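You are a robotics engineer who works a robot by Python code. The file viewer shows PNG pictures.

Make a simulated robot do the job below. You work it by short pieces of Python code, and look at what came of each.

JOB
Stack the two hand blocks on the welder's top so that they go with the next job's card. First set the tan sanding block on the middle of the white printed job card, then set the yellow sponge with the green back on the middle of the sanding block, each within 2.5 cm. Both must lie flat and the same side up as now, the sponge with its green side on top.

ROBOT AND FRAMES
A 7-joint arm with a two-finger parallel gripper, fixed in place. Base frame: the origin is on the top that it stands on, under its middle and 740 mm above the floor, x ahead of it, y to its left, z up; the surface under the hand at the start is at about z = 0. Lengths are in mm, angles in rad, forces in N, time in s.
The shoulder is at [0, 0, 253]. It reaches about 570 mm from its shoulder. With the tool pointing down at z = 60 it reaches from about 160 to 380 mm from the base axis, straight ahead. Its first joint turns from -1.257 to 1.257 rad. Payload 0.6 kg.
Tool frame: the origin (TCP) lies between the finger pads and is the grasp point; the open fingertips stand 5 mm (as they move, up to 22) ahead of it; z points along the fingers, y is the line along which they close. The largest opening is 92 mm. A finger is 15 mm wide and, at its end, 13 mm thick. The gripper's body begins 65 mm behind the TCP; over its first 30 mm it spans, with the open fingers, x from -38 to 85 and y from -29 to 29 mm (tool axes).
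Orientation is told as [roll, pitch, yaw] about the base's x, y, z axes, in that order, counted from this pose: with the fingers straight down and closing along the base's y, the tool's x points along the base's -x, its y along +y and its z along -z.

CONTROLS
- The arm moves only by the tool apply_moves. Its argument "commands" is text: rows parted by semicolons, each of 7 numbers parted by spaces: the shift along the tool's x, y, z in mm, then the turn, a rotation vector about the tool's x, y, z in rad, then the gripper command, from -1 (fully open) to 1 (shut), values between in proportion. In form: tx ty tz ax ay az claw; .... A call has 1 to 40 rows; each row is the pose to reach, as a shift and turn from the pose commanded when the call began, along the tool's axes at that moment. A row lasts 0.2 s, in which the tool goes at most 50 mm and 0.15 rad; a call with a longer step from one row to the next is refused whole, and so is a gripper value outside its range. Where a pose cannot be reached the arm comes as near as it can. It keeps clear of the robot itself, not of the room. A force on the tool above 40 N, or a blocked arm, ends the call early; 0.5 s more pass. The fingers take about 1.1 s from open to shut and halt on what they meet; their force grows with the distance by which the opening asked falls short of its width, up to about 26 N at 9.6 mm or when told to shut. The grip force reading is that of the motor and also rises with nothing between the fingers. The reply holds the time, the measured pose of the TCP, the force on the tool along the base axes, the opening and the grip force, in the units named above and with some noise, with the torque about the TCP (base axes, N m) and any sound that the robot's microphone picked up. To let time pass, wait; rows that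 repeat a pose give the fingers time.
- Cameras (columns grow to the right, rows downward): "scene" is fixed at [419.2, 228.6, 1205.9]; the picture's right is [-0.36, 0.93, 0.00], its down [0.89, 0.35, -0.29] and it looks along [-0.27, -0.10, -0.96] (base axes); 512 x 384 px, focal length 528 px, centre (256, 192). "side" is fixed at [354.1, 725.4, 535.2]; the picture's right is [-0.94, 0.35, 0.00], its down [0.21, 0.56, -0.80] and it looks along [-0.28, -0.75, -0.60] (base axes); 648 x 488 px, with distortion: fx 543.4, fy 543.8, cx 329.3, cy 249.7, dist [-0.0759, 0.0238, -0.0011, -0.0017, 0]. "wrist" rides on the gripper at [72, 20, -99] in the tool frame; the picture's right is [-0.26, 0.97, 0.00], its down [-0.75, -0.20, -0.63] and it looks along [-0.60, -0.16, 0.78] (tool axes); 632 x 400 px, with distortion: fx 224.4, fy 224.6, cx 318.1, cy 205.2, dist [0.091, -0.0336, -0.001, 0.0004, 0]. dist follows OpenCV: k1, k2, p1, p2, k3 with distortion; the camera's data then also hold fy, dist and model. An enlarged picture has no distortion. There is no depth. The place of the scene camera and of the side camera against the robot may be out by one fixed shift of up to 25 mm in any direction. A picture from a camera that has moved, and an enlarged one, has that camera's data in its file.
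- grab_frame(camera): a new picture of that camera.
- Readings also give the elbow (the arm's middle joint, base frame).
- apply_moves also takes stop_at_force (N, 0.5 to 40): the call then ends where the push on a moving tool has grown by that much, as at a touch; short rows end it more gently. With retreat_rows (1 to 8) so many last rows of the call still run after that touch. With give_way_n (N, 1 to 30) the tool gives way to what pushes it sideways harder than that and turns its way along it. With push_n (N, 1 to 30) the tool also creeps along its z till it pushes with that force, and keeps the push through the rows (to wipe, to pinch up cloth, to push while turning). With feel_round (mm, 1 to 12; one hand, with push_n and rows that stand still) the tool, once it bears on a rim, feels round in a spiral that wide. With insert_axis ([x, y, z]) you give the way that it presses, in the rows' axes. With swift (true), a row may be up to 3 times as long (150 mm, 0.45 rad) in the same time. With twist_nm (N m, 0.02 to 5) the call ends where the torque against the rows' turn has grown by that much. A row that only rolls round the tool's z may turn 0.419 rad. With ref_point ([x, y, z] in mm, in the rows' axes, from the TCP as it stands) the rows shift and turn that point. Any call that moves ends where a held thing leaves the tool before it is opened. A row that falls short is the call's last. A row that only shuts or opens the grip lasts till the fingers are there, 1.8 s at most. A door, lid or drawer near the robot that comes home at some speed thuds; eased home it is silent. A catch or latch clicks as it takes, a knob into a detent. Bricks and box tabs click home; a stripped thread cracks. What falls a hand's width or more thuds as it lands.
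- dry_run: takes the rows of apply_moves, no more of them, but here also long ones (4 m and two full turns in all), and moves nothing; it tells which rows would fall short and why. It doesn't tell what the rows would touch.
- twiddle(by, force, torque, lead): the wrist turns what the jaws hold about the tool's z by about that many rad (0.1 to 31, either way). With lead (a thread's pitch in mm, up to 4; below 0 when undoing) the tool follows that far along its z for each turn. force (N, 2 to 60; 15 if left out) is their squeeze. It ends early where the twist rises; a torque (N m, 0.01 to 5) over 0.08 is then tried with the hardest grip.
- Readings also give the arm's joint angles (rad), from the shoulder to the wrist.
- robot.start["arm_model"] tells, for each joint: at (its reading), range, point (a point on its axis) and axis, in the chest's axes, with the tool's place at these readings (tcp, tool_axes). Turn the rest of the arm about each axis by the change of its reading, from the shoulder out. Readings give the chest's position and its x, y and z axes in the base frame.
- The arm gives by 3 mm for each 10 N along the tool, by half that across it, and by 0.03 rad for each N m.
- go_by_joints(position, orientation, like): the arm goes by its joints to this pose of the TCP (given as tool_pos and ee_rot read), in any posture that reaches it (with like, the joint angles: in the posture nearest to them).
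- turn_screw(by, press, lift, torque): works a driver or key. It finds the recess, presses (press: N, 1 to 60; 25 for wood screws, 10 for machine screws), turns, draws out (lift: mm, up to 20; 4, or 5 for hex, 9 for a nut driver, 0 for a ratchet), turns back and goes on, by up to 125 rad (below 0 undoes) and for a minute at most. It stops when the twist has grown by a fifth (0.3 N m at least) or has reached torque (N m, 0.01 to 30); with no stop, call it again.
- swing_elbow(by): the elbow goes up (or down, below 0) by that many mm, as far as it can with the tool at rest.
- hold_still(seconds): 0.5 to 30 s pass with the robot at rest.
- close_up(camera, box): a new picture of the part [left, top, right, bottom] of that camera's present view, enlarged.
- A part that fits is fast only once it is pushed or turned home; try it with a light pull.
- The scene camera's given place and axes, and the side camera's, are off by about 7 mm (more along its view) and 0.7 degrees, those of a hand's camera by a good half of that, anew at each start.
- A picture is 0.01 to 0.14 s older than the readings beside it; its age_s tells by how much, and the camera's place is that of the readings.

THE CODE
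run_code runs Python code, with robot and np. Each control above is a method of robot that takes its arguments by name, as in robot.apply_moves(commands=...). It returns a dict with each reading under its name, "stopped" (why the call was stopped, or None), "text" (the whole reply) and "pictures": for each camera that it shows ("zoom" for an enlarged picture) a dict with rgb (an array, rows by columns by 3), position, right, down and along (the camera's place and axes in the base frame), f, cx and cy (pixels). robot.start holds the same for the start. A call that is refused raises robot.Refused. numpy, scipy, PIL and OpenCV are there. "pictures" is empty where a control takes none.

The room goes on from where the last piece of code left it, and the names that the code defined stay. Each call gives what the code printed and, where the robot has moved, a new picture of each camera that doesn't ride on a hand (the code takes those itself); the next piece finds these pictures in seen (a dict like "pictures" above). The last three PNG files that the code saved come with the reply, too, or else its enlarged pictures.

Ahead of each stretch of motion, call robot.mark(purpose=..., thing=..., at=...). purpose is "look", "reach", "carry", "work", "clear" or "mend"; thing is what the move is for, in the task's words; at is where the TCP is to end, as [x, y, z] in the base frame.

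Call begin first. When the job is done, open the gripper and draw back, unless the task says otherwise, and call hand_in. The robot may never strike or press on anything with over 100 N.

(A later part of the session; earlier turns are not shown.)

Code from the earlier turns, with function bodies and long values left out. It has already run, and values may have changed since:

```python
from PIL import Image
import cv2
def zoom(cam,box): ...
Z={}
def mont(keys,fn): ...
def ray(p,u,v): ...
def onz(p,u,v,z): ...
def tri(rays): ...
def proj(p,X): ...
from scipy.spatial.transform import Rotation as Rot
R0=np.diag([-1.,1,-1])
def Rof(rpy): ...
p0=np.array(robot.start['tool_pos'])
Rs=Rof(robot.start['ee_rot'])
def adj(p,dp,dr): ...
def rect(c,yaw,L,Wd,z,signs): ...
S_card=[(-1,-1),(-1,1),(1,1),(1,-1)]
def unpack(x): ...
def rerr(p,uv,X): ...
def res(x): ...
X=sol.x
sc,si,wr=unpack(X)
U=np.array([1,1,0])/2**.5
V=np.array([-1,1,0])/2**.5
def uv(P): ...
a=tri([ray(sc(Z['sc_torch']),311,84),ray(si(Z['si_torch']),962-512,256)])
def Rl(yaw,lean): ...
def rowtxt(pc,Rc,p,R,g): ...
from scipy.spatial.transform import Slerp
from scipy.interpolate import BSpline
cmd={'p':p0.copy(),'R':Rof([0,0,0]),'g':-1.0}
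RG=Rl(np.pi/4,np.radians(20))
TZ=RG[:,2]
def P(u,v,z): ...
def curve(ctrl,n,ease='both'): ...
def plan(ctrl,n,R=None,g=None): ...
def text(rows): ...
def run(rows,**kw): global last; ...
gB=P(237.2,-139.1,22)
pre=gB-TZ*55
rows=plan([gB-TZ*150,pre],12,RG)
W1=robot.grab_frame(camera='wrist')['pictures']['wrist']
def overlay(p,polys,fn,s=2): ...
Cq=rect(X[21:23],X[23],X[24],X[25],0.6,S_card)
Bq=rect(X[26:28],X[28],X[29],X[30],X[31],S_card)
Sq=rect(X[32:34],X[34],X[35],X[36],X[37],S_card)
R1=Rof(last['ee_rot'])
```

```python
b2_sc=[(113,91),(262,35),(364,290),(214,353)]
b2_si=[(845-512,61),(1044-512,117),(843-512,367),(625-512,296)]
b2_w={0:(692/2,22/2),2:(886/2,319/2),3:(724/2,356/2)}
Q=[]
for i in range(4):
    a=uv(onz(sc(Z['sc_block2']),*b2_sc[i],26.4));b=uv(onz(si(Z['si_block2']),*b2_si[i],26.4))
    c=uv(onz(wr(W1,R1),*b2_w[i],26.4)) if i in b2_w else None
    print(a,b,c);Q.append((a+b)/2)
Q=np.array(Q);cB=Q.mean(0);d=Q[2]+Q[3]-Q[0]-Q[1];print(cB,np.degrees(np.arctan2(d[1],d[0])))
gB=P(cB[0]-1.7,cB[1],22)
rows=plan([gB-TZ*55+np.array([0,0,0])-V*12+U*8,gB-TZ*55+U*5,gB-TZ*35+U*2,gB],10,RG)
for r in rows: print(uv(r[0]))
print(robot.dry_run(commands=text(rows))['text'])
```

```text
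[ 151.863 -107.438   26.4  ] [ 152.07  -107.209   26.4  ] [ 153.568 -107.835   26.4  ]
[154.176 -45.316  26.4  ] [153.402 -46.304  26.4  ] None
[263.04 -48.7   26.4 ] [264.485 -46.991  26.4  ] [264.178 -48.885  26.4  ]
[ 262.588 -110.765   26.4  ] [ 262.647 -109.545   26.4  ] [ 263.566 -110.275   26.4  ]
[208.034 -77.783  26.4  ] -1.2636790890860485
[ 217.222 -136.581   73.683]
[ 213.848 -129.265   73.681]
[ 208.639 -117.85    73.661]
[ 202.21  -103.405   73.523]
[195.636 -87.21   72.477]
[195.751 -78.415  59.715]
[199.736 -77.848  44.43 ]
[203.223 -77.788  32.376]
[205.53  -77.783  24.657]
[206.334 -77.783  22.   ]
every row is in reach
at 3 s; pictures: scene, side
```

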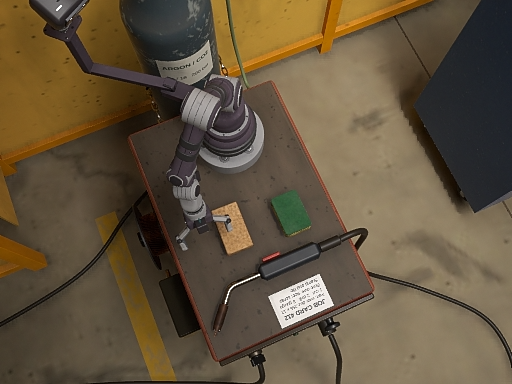

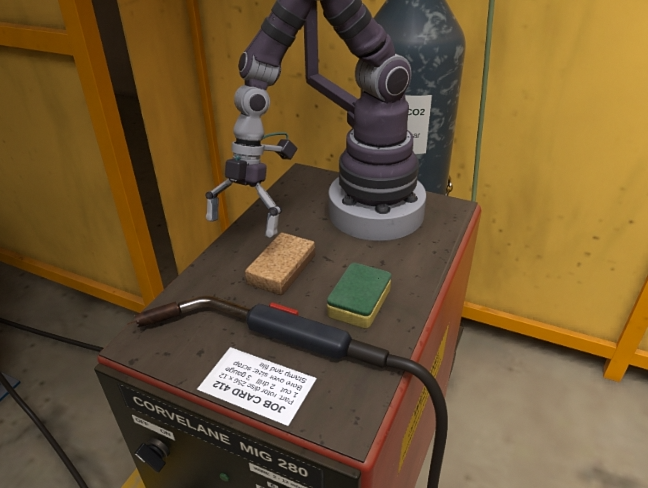

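```python
RB=Rl(np.radians(43.8),np.radians(20))
up=np.array([0,0,1.])
rows=plan([gB+up*52-V*14+U*3,gB+up*52,gB+up*34,gB],10,RB)
print(robot.dry_run(commands=text(rows))['text'])
robot.mark(purpose='reach',thing='tan sanding block',at=[round(float(v),1) for v in gB])
run(rows)
W2=robot.grab_frame(camera='wrist')['pictures']['wrist'];R2=Rof(last['ee_rot'])
Bq=np.array([P(*q) for q in Q])
overlay(wr(W2,R2),[Bq],'w1.png')
Z['a']=zoom('scene',[170,165,300,262]);Z['b']=zoom('side',[200,150,410,308]);mont(['a','b'],'m1.png')
```

```text
every row is in reach
t: 5.2
tool_pos: [202.3, 88.7, 21.3]
ee_rot: [-0.003, -0.351, 0.766]
ft_force: [0.3, 0.1, 0.2]
wrist_torque: [-0.01, -0.02, -0.01]
opening: 91.8
grip_force: 0.1
joint angles: [-0.365, 0.707, -0.154, 2.443, -0.276, -0.307, -0.545]
elbow: [131.5, 46.1, 381.6]
joints allow a turn about the tool's z of: [3.491, -2.443]
chest position: [-1.4, 0.4, 253.9]
chest axes: [[1.0, 0.0, 0.0], [0.0, 1.0, 0.0], [0.0, 0.0, 1.0]] 
stopped None cmd [200.901  90.899  22.   ] uv meas [205.768 -80.327  21.3  ]
at 5 s; pictures: scene, side, w1.png, m1.png
```

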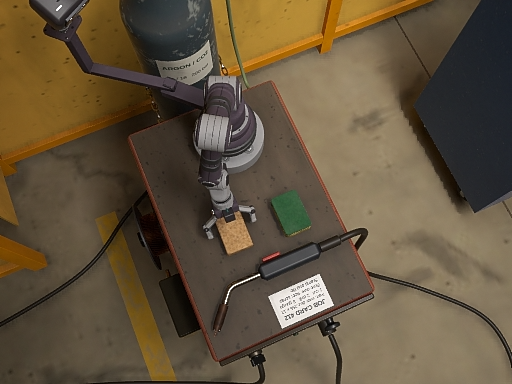

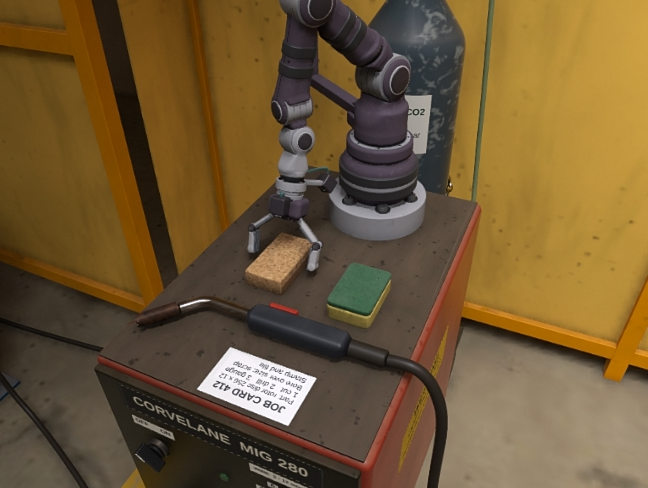

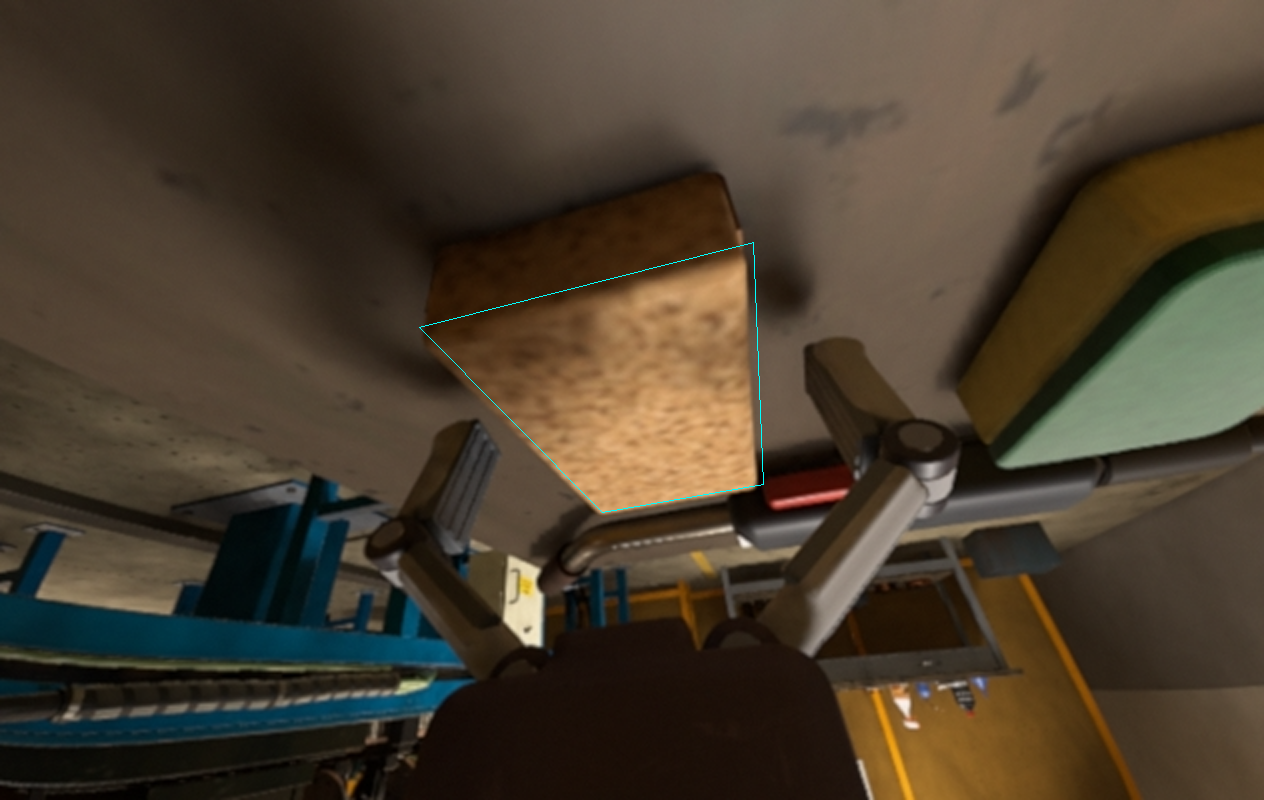

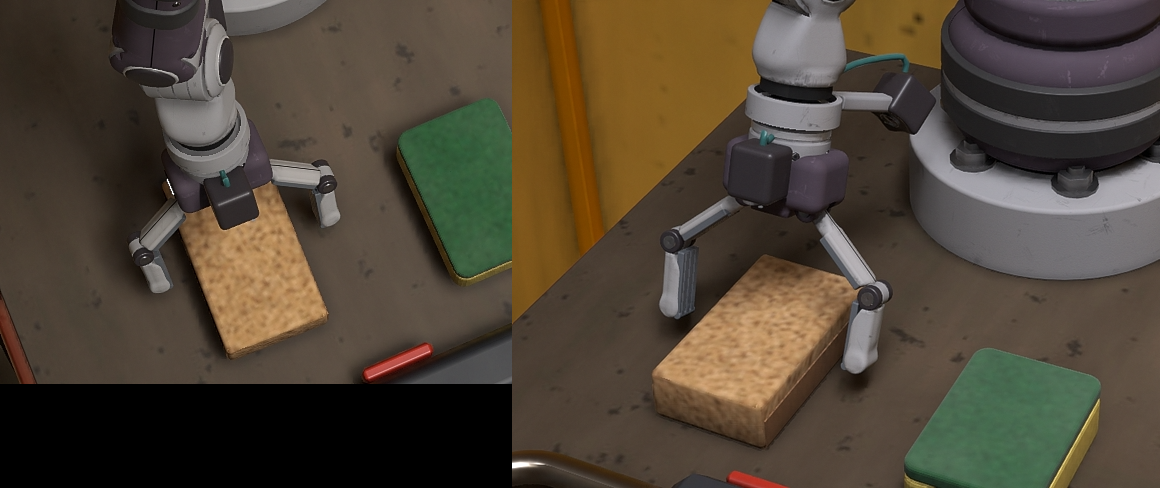

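```python
def G(w): return 1-2*w/92
run([(cmd['p'],cmd['R'],G(50))])
pickB=dict(last)
W3=robot.grab_frame(camera='wrist')['pictures']['wrist'];R3=Rof(last['ee_rot'])
overlay(wr(W3,R3),[Bq],'w1.png')
Z['a']=zoom('scene',[170,165,300,262]);Z['b']=zoom('side',[226,212,346,302]);mont(['a','b'],'m1.png')
```

```text
t: 6.4
tool_pos: [202.2, 88.7, 21.4]
ee_rot: [-0.003, -0.351, 0.766]
ft_force: [0.2, -0.9, 0.2]
mean force: [0.03, -0.45, 0.37]
wrist_torque: [-0.01, -0.05, 0.0]
opening: 62.2
grip_force: 26.0
joint angles: [-0.365, 0.707, -0.154, 2.443, -0.276, -0.309, -0.545]
elbow: [131.5, 46.1, 381.6]
joints allow a turn about the tool's z of: [3.491, -2.443]
chest position: [-1.4, 0.4, 253.9]
chest axes: [[1.0, 0.0, 0.0], [0.0, 1.0, 0.0], [0.0, 0.0, 1.0]] 
stopped None cmd [200.901  90.899  22.   ] uv meas [205.697 -80.257  21.4  ]
at 6 s; pictures: scene, side, w1.png, m1.png
```

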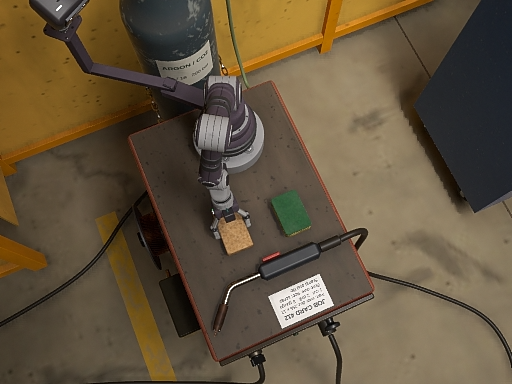

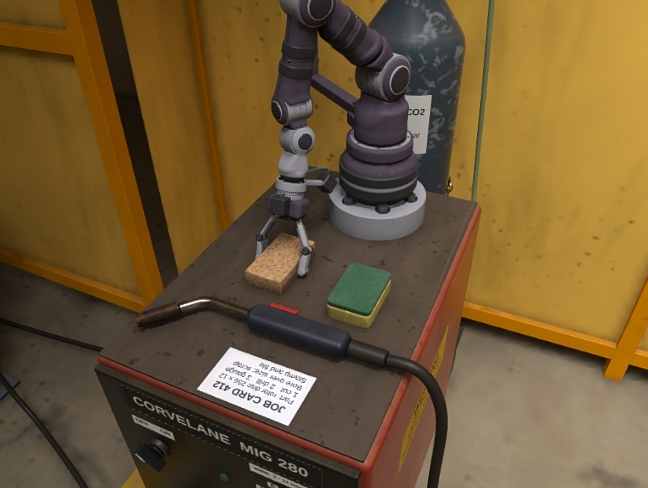

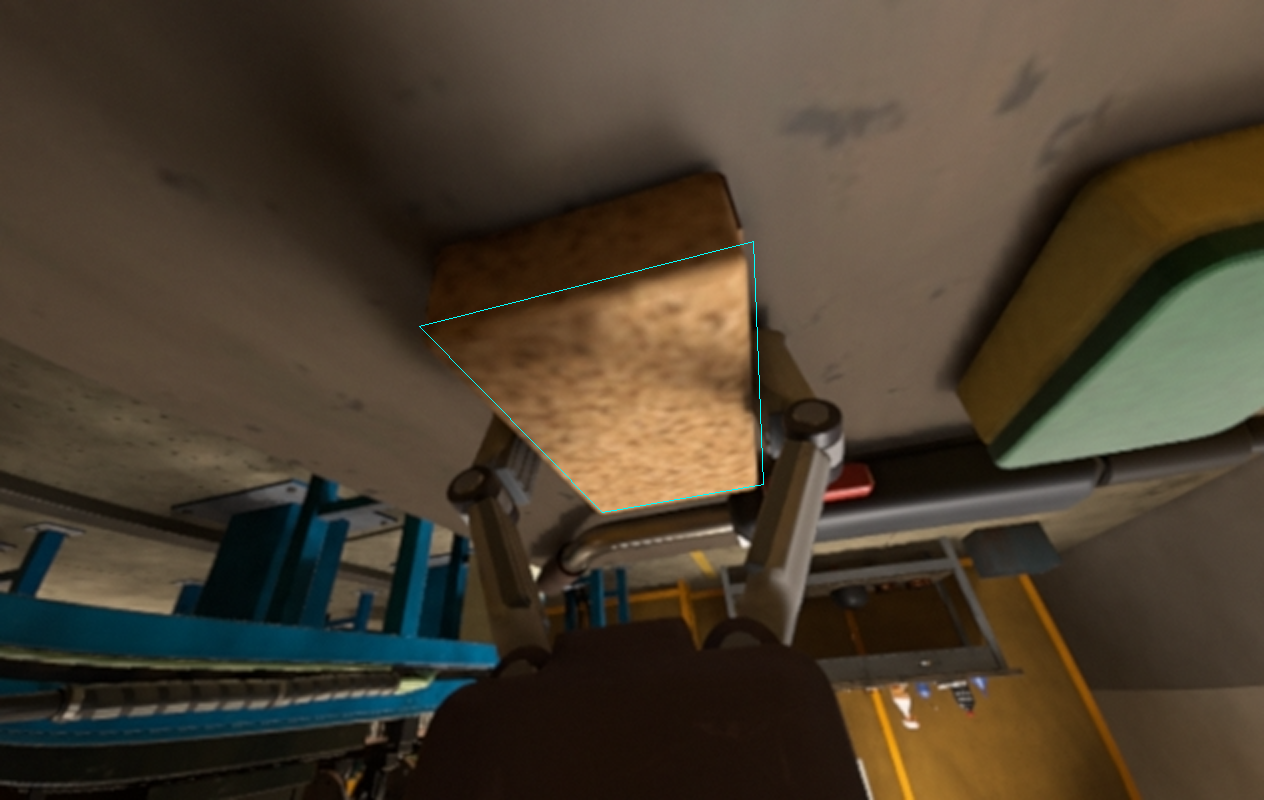

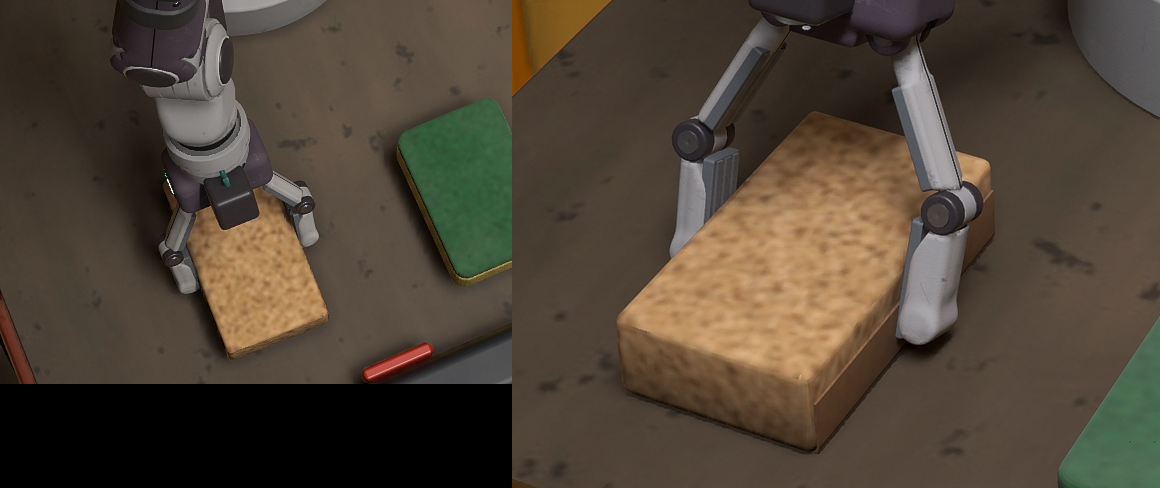

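```python
tB=P(420.06-2.5,0.2,22.6)
rows=plan([gB+up*45+U*4,gB+up*78+U*15,tB+up*78-U*12-V*5,tB+up*55,tB+up*10],16,RG)
for r in rows: print(uv(r[0]))
d=robot.dry_run(commands=text(rows))['text'];print(d)
if 'every row' in d:
    robot.mark(purpose='carry',thing='tan sanding block',at=[round(float(v),1) for v in tB])
    run(rows)
    W4=robot.grab_frame(camera='wrist')['pictures']['wrist'];R4=Rof(last['ee_rot'])
    Bt=(Bq-np.array(pickB['tool_pos']))@R3
    overlay(wr(W4,R4),[Cq,np.array(last['tool_pos'])+Bt@R4.T],'w1.png')
    Z['a']=zoom('scene',[240,250,368,346]);Z['b']=zoom('side',[170,300,354,438]);mont(['a','b'],'m1.png')
```

```text
[206.61  -77.783  25.034]
[207.53  -77.773  34.008]
[209.605 -77.64   48.508]
[215.089 -76.667  67.364]
[230.513 -72.166  84.662]
[254.978 -63.533  93.139]
[282.555 -53.12   96.981]
[311.356 -41.964  98.511]
[340.142 -30.663  98.251]
[367.721 -19.744  96.179]
[392.73   -9.786  91.232]
[410.681  -2.592  77.879]
[416.267  -0.33   59.261]
[417.375   0.123  44.666]
[417.55    0.196  35.646]
[417.56   0.2   32.6 ]
every row is in reach
t: 10.0
tool_pos: [295.7, 294.2, 33.5]
ee_rot: [-0.001, -0.352, 0.788]
ft_force: [-0.5, 0.5, 0.1]
wrist_torque: [0.02, 0.02, -0.02]
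opening: 62.2
grip_force: 25.9
joint angles: [-0.771, 1.22, 0.035, 0.967, 0.037, 0.604, -0.037]
elbow: [132.3, 130.9, 297.1]
joints allow a turn about the tool's z of: [4.363, -4.363]
chest position: [-1.4, 0.4, 253.9]
chest axes: [[1.0, 0.0, 0.0], [0.0, 1.0, 0.0], [0.0, 0.0, 1.0]] 
stopped None cmd [295.118 295.401  32.6  ] uv meas [417.122  -1.061  33.5  ]
at 10 s; pictures: scene, side, w1.png, m1.png
```

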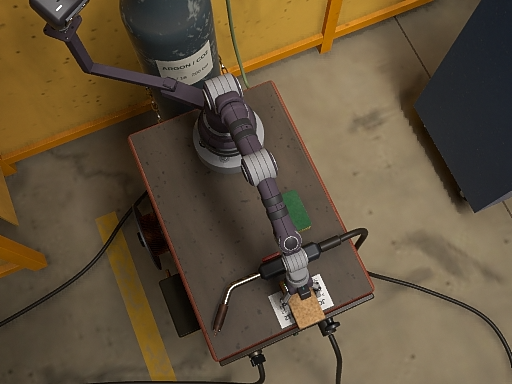

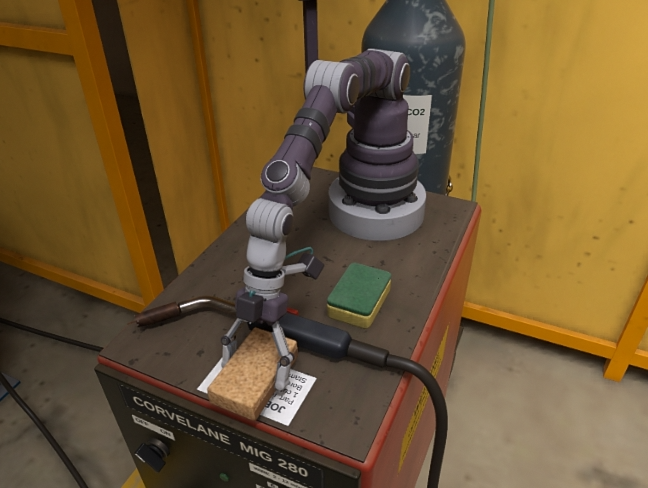

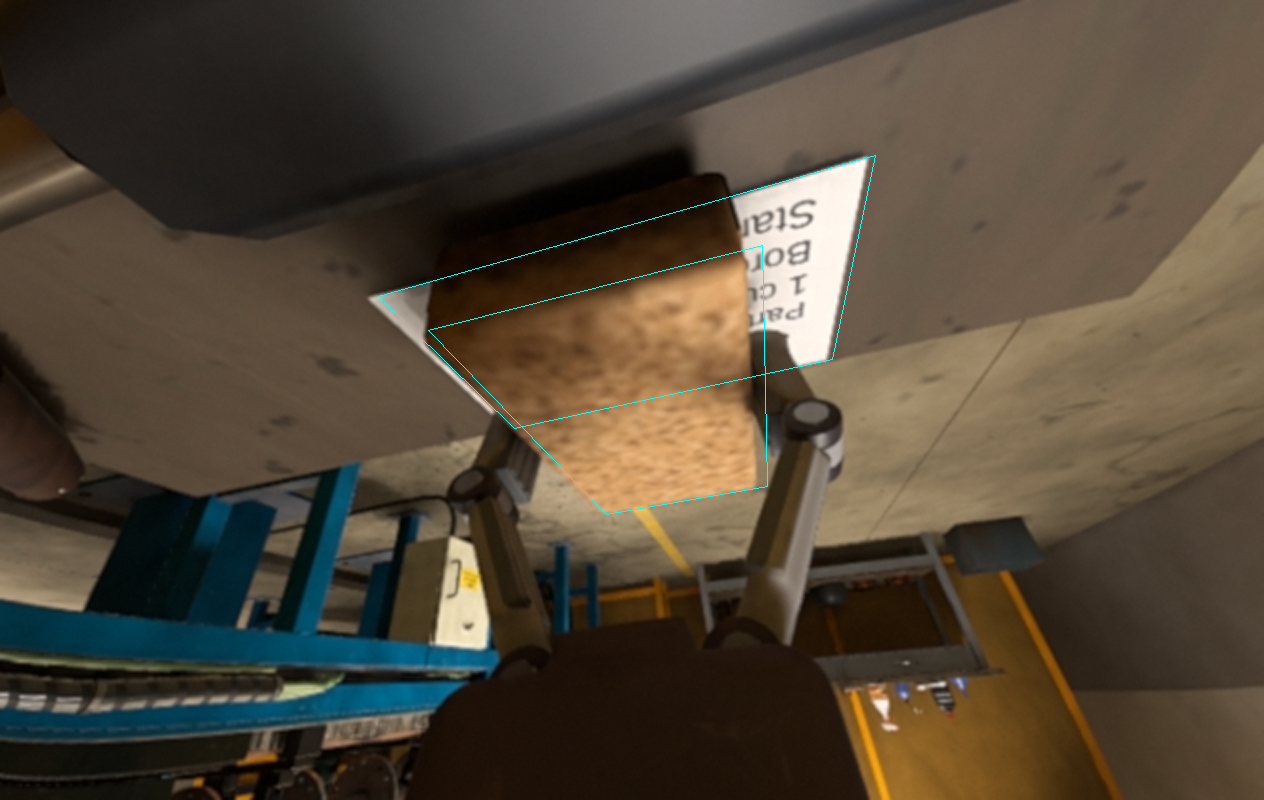

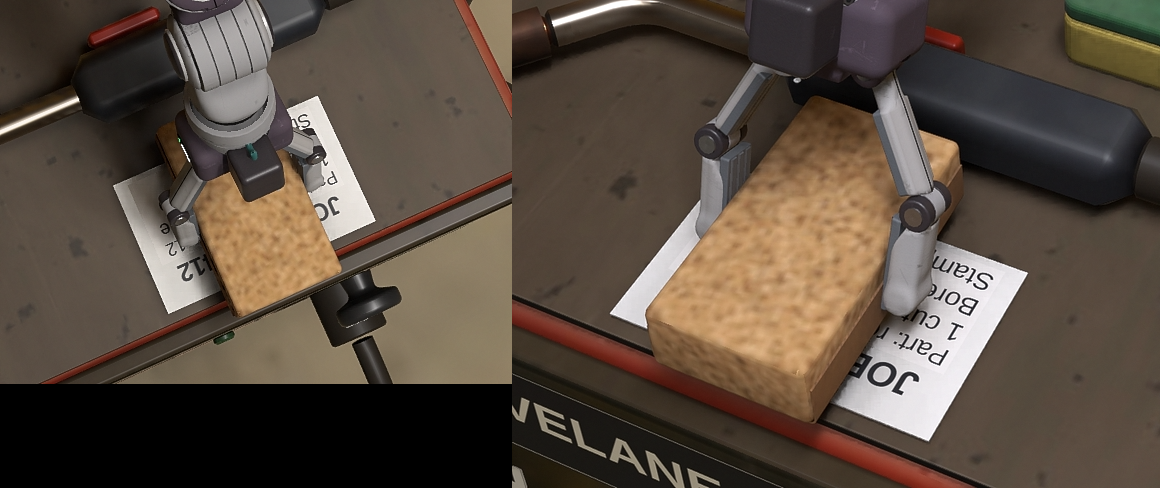

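```python
c=cmd['p'].copy()
rows=[(c-up*dz+V*min(1.0,dz/8),RG,cmd['g']) for dz in (2.5,6,8.8,10.5,11.7,12.6)]
run(rows,stop_at_force=3)
Z['a']=zoom('scene',[240,250,368,346]);Z['b']=zoom('side',[170,300,354,438]);mont(['a','b'],'m1.png')
W5=robot.grab_frame(camera='wrist')['pictures']['wrist'];R5=Rof(last['ee_rot']);overlay(wr(W5,R5),[Cq],'w1.png')
```

```text
t: 11.6
tool_pos: [293.9, 296.1, 23.2]
ee_rot: [-0.001, -0.352, 0.788]
ft_force: [0.3, 0.2, 0.0]
wrist_torque: [0.04, -0.04, 0.02]
opening: 62.2
grip_force: 25.7
joint angles: [-0.775, 1.251, 0.037, 0.956, 0.038, 0.583, -0.035]
elbow: [131.9, 129.2, 286.9]
joints allow a turn about the tool's z of: [4.363, -4.363]
chest position: [-1.4, 0.4, 253.9]
chest axes: [[1.0, 0.0, 0.0], [0.0, 1.0, 0.0], [0.0, 0.0, 1.0]]
stopped in row 5: the force on the tool changed by as much as was asked; the commanded pose now lies on the row's line, as far along as the tool got 
stopped stopped in row 5: the force on the tool changed by as much as was asked; the commanded pose now lies on the row's line, as far along as the tool got cmd [293.9 296.1  23.2] uv meas [417.193   1.556  23.2  ]
at 12 s; pictures: scene, side, m1.png, w1.png
```

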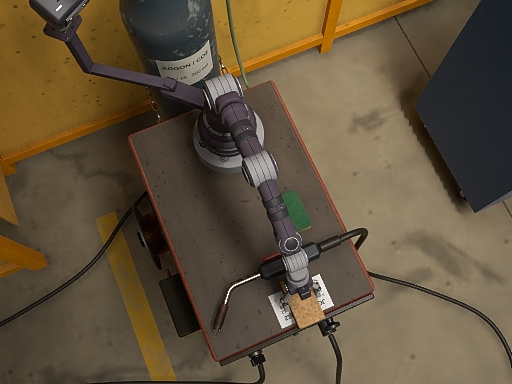

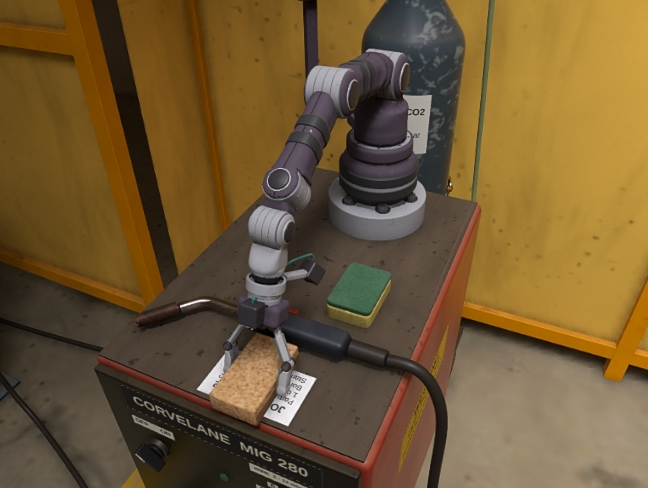

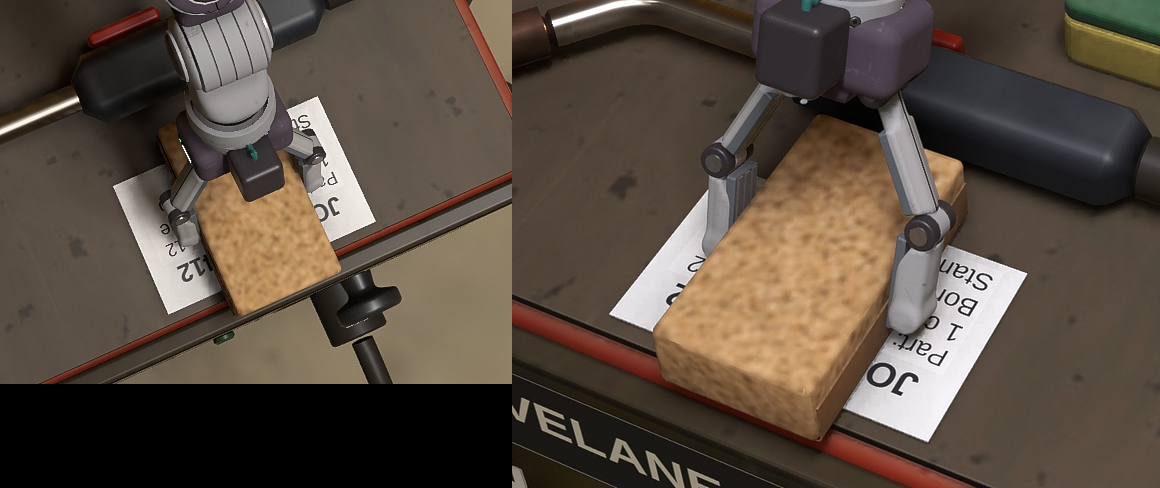

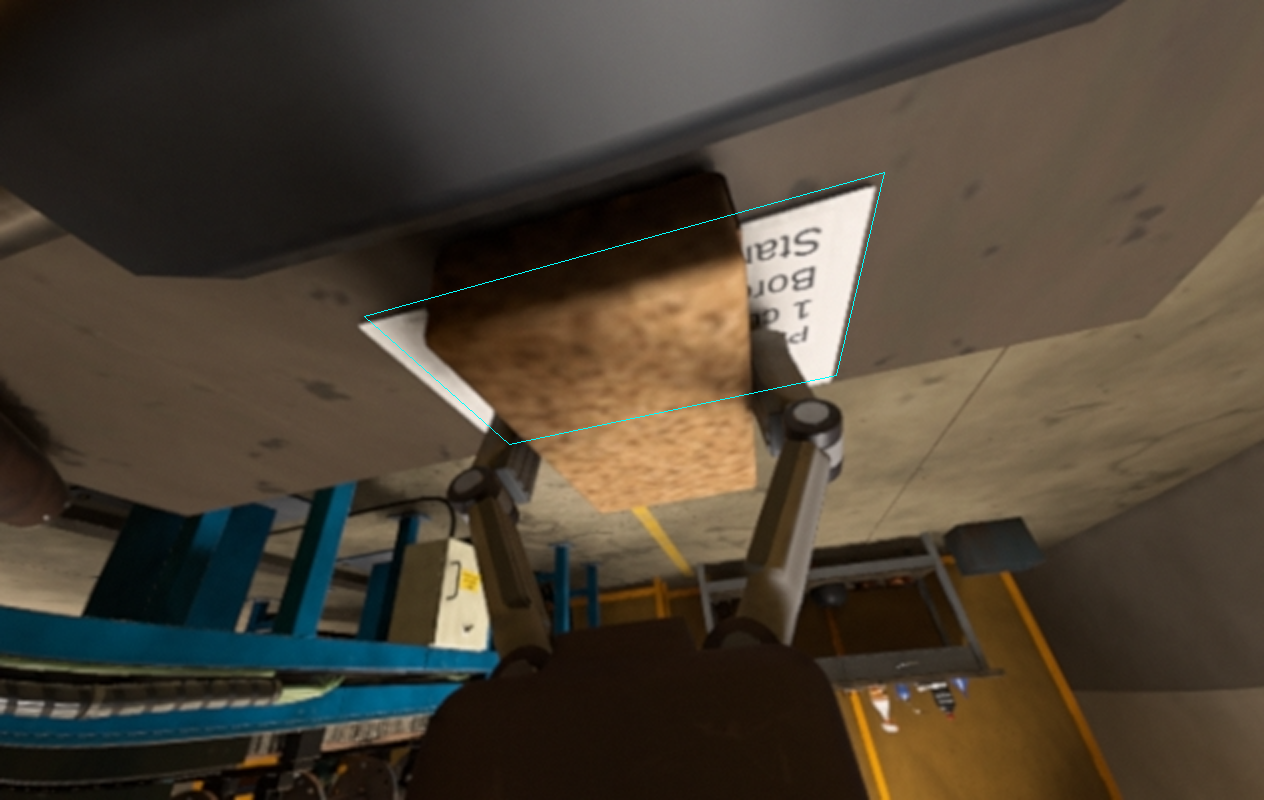

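```python
c=cmd['p'].copy()
out=c+up*48-U*12
robot.mark(purpose='clear',thing='tan sanding block',at=[round(float(v),1) for v in out])
cmd['g']=-1.0
rows=[(c,cmd['R'],-1.0)]+plan([c+up*25-U*2,out],4)
run(rows)
gS=P(228.6-1.5,61.6,23)
RS=Rl(np.radians(44.6),np.radians(20))
robot.mark(purpose='reach',thing='yellow sponge with the green back',at=[round(float(v),1) for v in gS])
rows=plan([out+up*22-U*25+V*4,gS+up*78+U*10-V*2,gS+up*45],10,RS)
d=robot.dry_run(commands=text(rows))['text'];print(d)
if 'every row' in d:
    run(rows)
    W6=robot.grab_frame(camera='wrist')['pictures']['wrist'];R6=Rof(last['ee_rot'])
    overlay(wr(W6,R6),[Sq],'w1.png')
    Z['sc_b3']=zoom('scene',[256,272,344,338]);Z['si_b3']=zoom('side',[180,324,330,437]);mont(['sc_b3','si_b3'],'m1.png')
```

```text
t: 13.9
tool_pos: [286.8, 285.8, 72.7]
ee_rot: [-0.001, -0.352, 0.788]
ft_force: [-0.3, 1.2, 0.5]
wrist_torque: [0.01, -0.01, 0.03]
opening: 91.9
grip_force: 0.0
joint angles: [-0.768, 1.007, 0.042, 1.173, 0.042, 0.611, -0.033]
elbow: [123.6, 121.3, 335.0]
joints allow a turn about the tool's z of: [4.363, -4.363]
chest position: [-1.4, 0.4, 253.9]
chest axes: [[1.0, 0.0, 0.0], [0.0, 1.0, 0.0], [0.0, 0.0, 1.0]] 
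stopped None cmd [285.415 287.615  71.2  ] uv meas [404.889  -0.707  72.7  ]
every row is in reach
t: 16.4
tool_pos: [117.9, 204.7, 69.8]
ee_rot: [0.003, -0.35, 0.778]
ft_force: [0.7, -0.2, -0.5]
wrist_torque: [0.01, -0.01, 0.01]
opening: 91.9
grip_force: 0.0
joint angles: [-0.99, 0.426, 0.225, 2.423, 0.223, -0.024, 0.37]
elbow: [49.6, 83.4, 419.5]
joints allow a turn about the tool's z of: [2.618, -3.316]
chest position: [-1.4, 0.4, 253.9]
chest axes: [[1.0, 0.0, 0.0], [0.0, 1.0, 0.0], [0.0, 0.0, 1.0]] 
stopped None cmd [117.026 204.142  68.   ] uv meas [228.113  61.377  69.8  ]
at 16 s; pictures: scene, side, w1.png, m1.png
```

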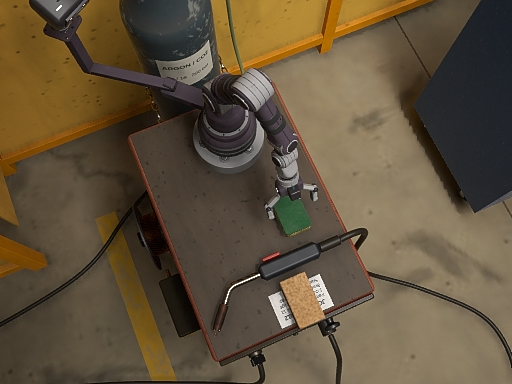

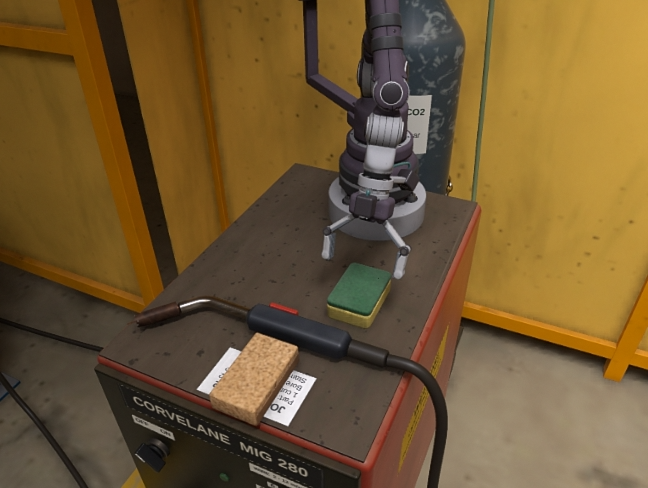

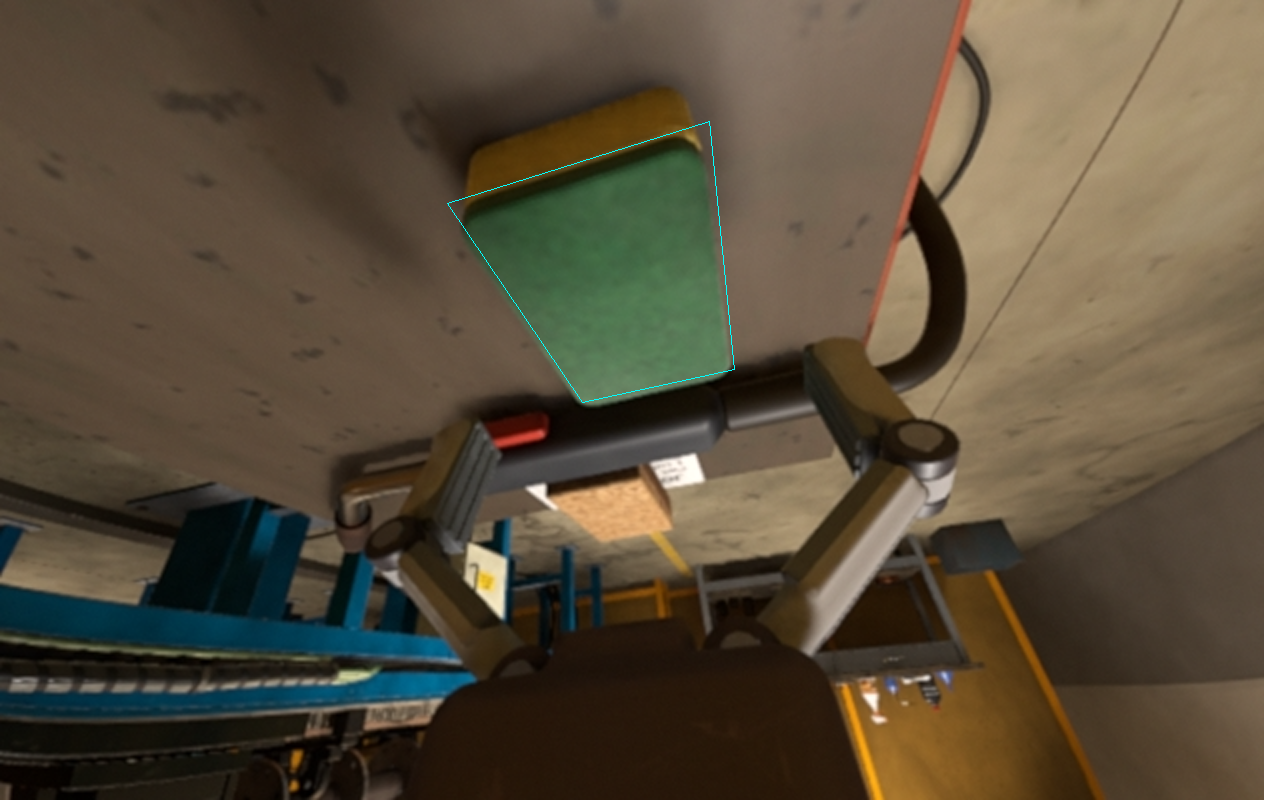

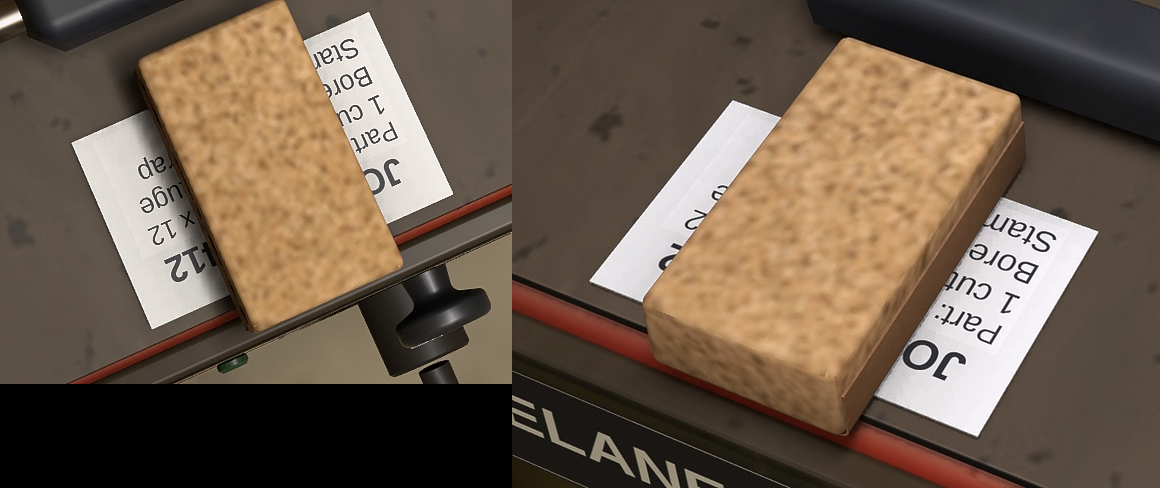

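```python
b3_sc=[(136,60),(283,-4),(405,266),(254,333)]
b3_si=[(843-512,35),(1022-512,95),(838-512,378),(640-512,302)]
Q3=[]
for i in range(4):
    a=uv(onz(sc(Z['sc_b3']),*b3_sc[i],28));b=uv(onz(si(Z['si_b3']),*b3_si[i],28));print(a,b);Q3.append((a+b)/2)
Q3=np.array(Q3);print('block middle',Q3.mean(0))
gS=P(227.6,61.4,21.8)
rows=plan([gS],5)
run(rows)
Wc=robot.grab_frame(camera='wrist')['pictures']['wrist'];Rc=Rof(last['ee_rot'])
inner=Sq.mean(0)+(Sq-Sq.mean(0))*0.75
px=[Wc['rgb'][int(v),int(u)].astype(int) for u,v in proj(wr(Wc,Rc),inner)];print(px)
if last['stopped'] is None and all(p[1]>p[0]+8 for p in px):
    run([(cmd['p'],cmd['R'],G(58.5))])
pickS=dict(last)
W7=robot.grab_frame(camera='wrist')['pictures']['wrist'];R7=Rof(last['ee_rot'])
overlay(wr(W7,R7),[Sq],'w1.png')
Z['a']=zoom('scene',[240,172,346,252]);Z['b']=zoom('side',[290,235,430,340]);mont(['a','b'],'m1.png')
```

```text
[365.189 -28.961  28.   ] [365.34  -29.632  28.   ]
[365.394  33.081  28.   ] [364.991  32.168  28.   ]
[475.729  32.512  28.   ] [474.178  33.003  28.   ]
[475.324 -29.876  28.   ] [474.996 -29.286  28.   ]
block middle [420.143   1.626  28.   ]
t: 17.9
tool_pos: [118.5, 203.9, 23.8]
ee_rot: [0.003, -0.35, 0.778]
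ft_force: [0.2, 0.7, 0.0]
wrist_torque: [0.01, 0.02, 0.02]
opening: 91.9
grip_force: 0.0
joint angles: [-1.009, 0.707, 0.202, 2.372, 0.258, -0.253, 0.387]
elbow: [70.7, 122.2, 383.6]
joints allow a turn about the tool's z of: [2.618, -3.316]
chest position: [-1.4, 0.4, 253.9]
chest axes: [[1.0, 0.0, 0.0], [0.0, 1.0, 0.0], [0.0, 0.0, 1.0]] 
stopped None cmd [117.521 204.354  21.8  ] uv meas [227.971  60.387  23.8  ]
[array([34, 44, 28]), array([63, 87, 61]), array([113, 138, 109]), array([115, 136, 110])]
t: 18.9
tool_pos: [118.4, 203.9, 24.2]
ee_rot: [0.003, -0.35, 0.778]
ft_force: [0.4, -0.1, 1.5]
mean force: [-0.03, -0.19, 0.48]
wrist_torque: [-0.01, -0.01, 0.04]
opening: 60.0
grip_force: 3.0
joint angles: [-1.009, 0.705, 0.202, 2.372, 0.258, -0.251, 0.387]
elbow: [70.7, 122.2, 383.6]
joints allow a turn about the tool's z of: [2.618, -3.316]
chest position: [-1.4, 0.4, 253.9]
chest axes: [[1.0, 0.0, 0.0], [0.0, 1.0, 0.0], [0.0, 0.0, 1.0]] 
stopped None cmd [117.521 204.354  21.8  ] uv meas [227.901  60.458  24.2  ]
at 19 s; pictures: scene, side, w1.png, m1.png
```

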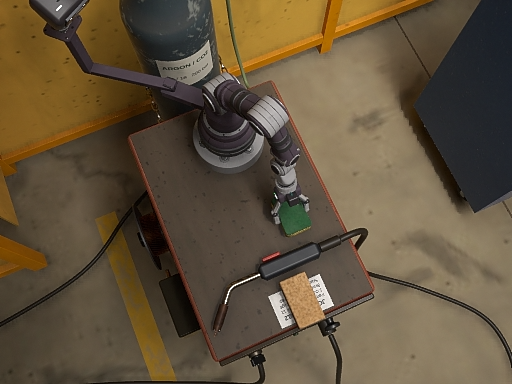

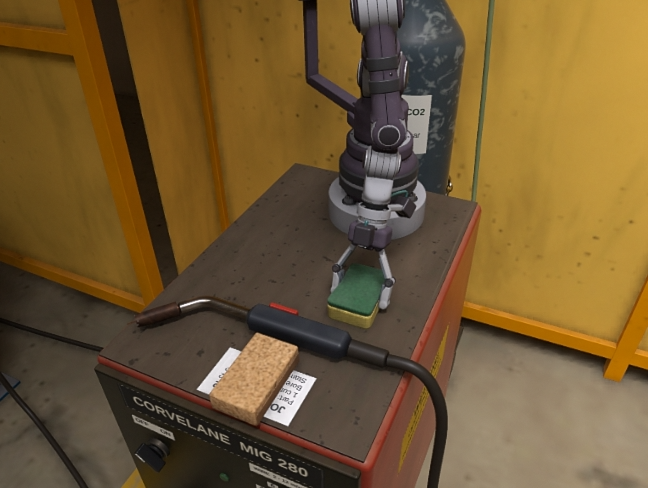

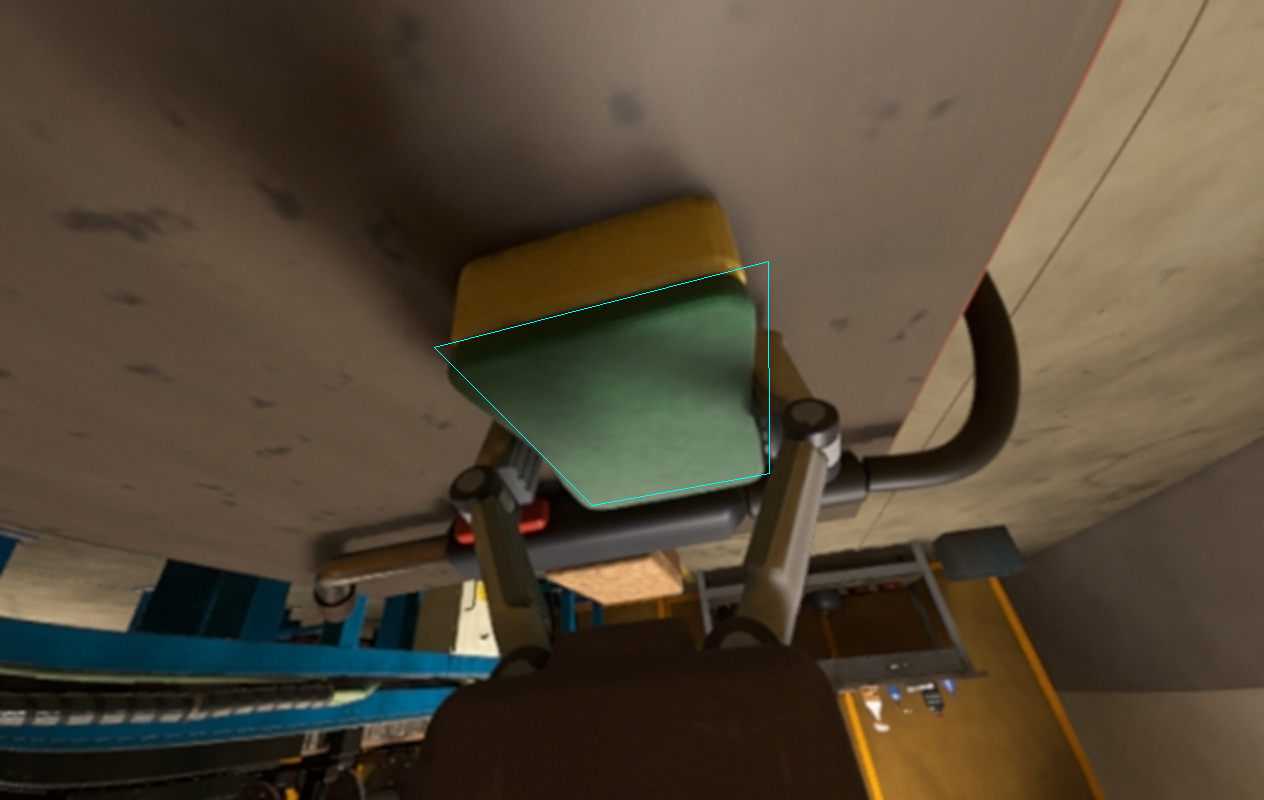

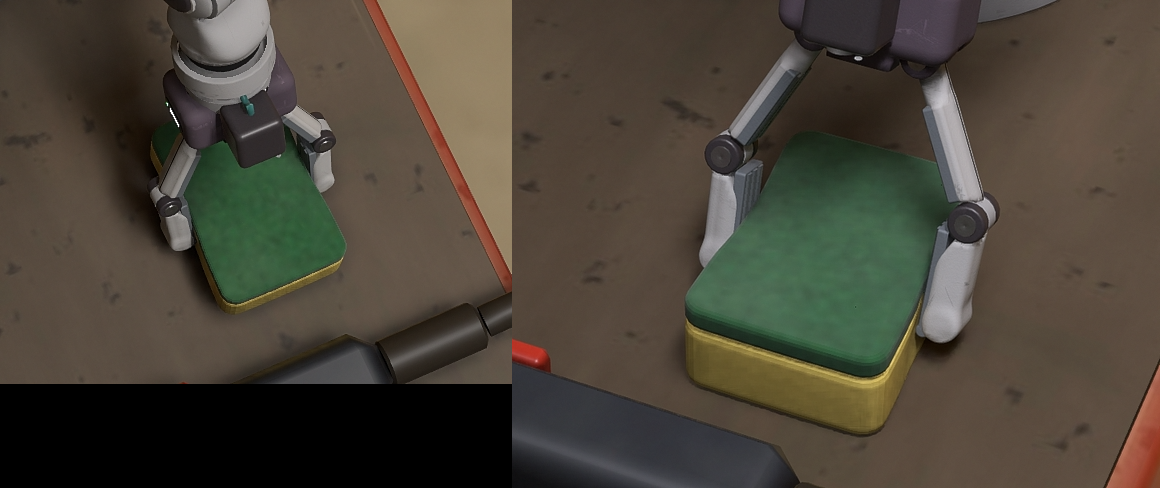

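```python
tS=P(420.1-2.5,1.8,51)
cmd['g']=G(55)
rows=plan([gS+up*45+U*2,gS+up*80+U*10,tS+up*55-U*15+V*4,tS+up*40,tS+up*10],14,RG)
for r in rows: print(uv(r[0]))
d=robot.dry_run(commands=text(rows))['text'];print(d)
if 'every row' in d:
    robot.mark(purpose='carry',thing='yellow sponge with the green back',at=[round(float(v),1) for v in tS+up*2])
    run(rows)
    W8=robot.grab_frame(camera='wrist')['pictures']['wrist'];R8=Rof(last['ee_rot'])
    B3=np.array([P(*q) for q in Q3])
    overlay(wr(W8,R8),[B3],'w1.png')
    Z['a']=zoom('scene',[240,250,368,346]);Z['b']=zoom('side',[160,285,364,438]);mont(['a','b'],'m1.png')
```

```text
[227.762  61.4    25.283]
[228.355  61.388  35.55 ]
[230.032  61.23   52.028]
[235.974  60.018  73.092]
[254.435  54.814  90.396]
[281.396  46.274  98.123]
[310.59   36.696 101.701]
[339.932  26.963 102.969]
[367.817  17.706 102.386]
[392.706   9.55   99.542]
[411.169   3.706  89.984]
[416.83    2.016  74.737]
[417.563   1.81   64.486]
[417.6   1.8  61. ]
every row is in reach
t: 22.2
tool_pos: [295.5, 296.0, 61.4]
ee_rot: [0.003, -0.35, 0.778]
ft_force: [-0.4, -0.1, 0.3]
wrist_torque: [-0.02, 0.01, 0.02]
opening: 56.2
grip_force: 3.1
joint angles: [-0.766, 1.126, 0.061, 0.991, 0.068, 0.675, -0.049]
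elbow: [130.7, 127.4, 314.6]
joints allow a turn about the tool's z of: [4.189, -4.189]
chest position: [-1.4, 0.4, 253.9]
chest axes: [[1.0, 0.0, 0.0], [0.0, 1.0, 0.0], [0.0, 0.0, 1.0]] 
stopped None cmd [294.015 296.561  61.   ] uv meas [418.254   0.354  61.4  ]
at 22 s; pictures: scene, side, w1.png, m1.png
```

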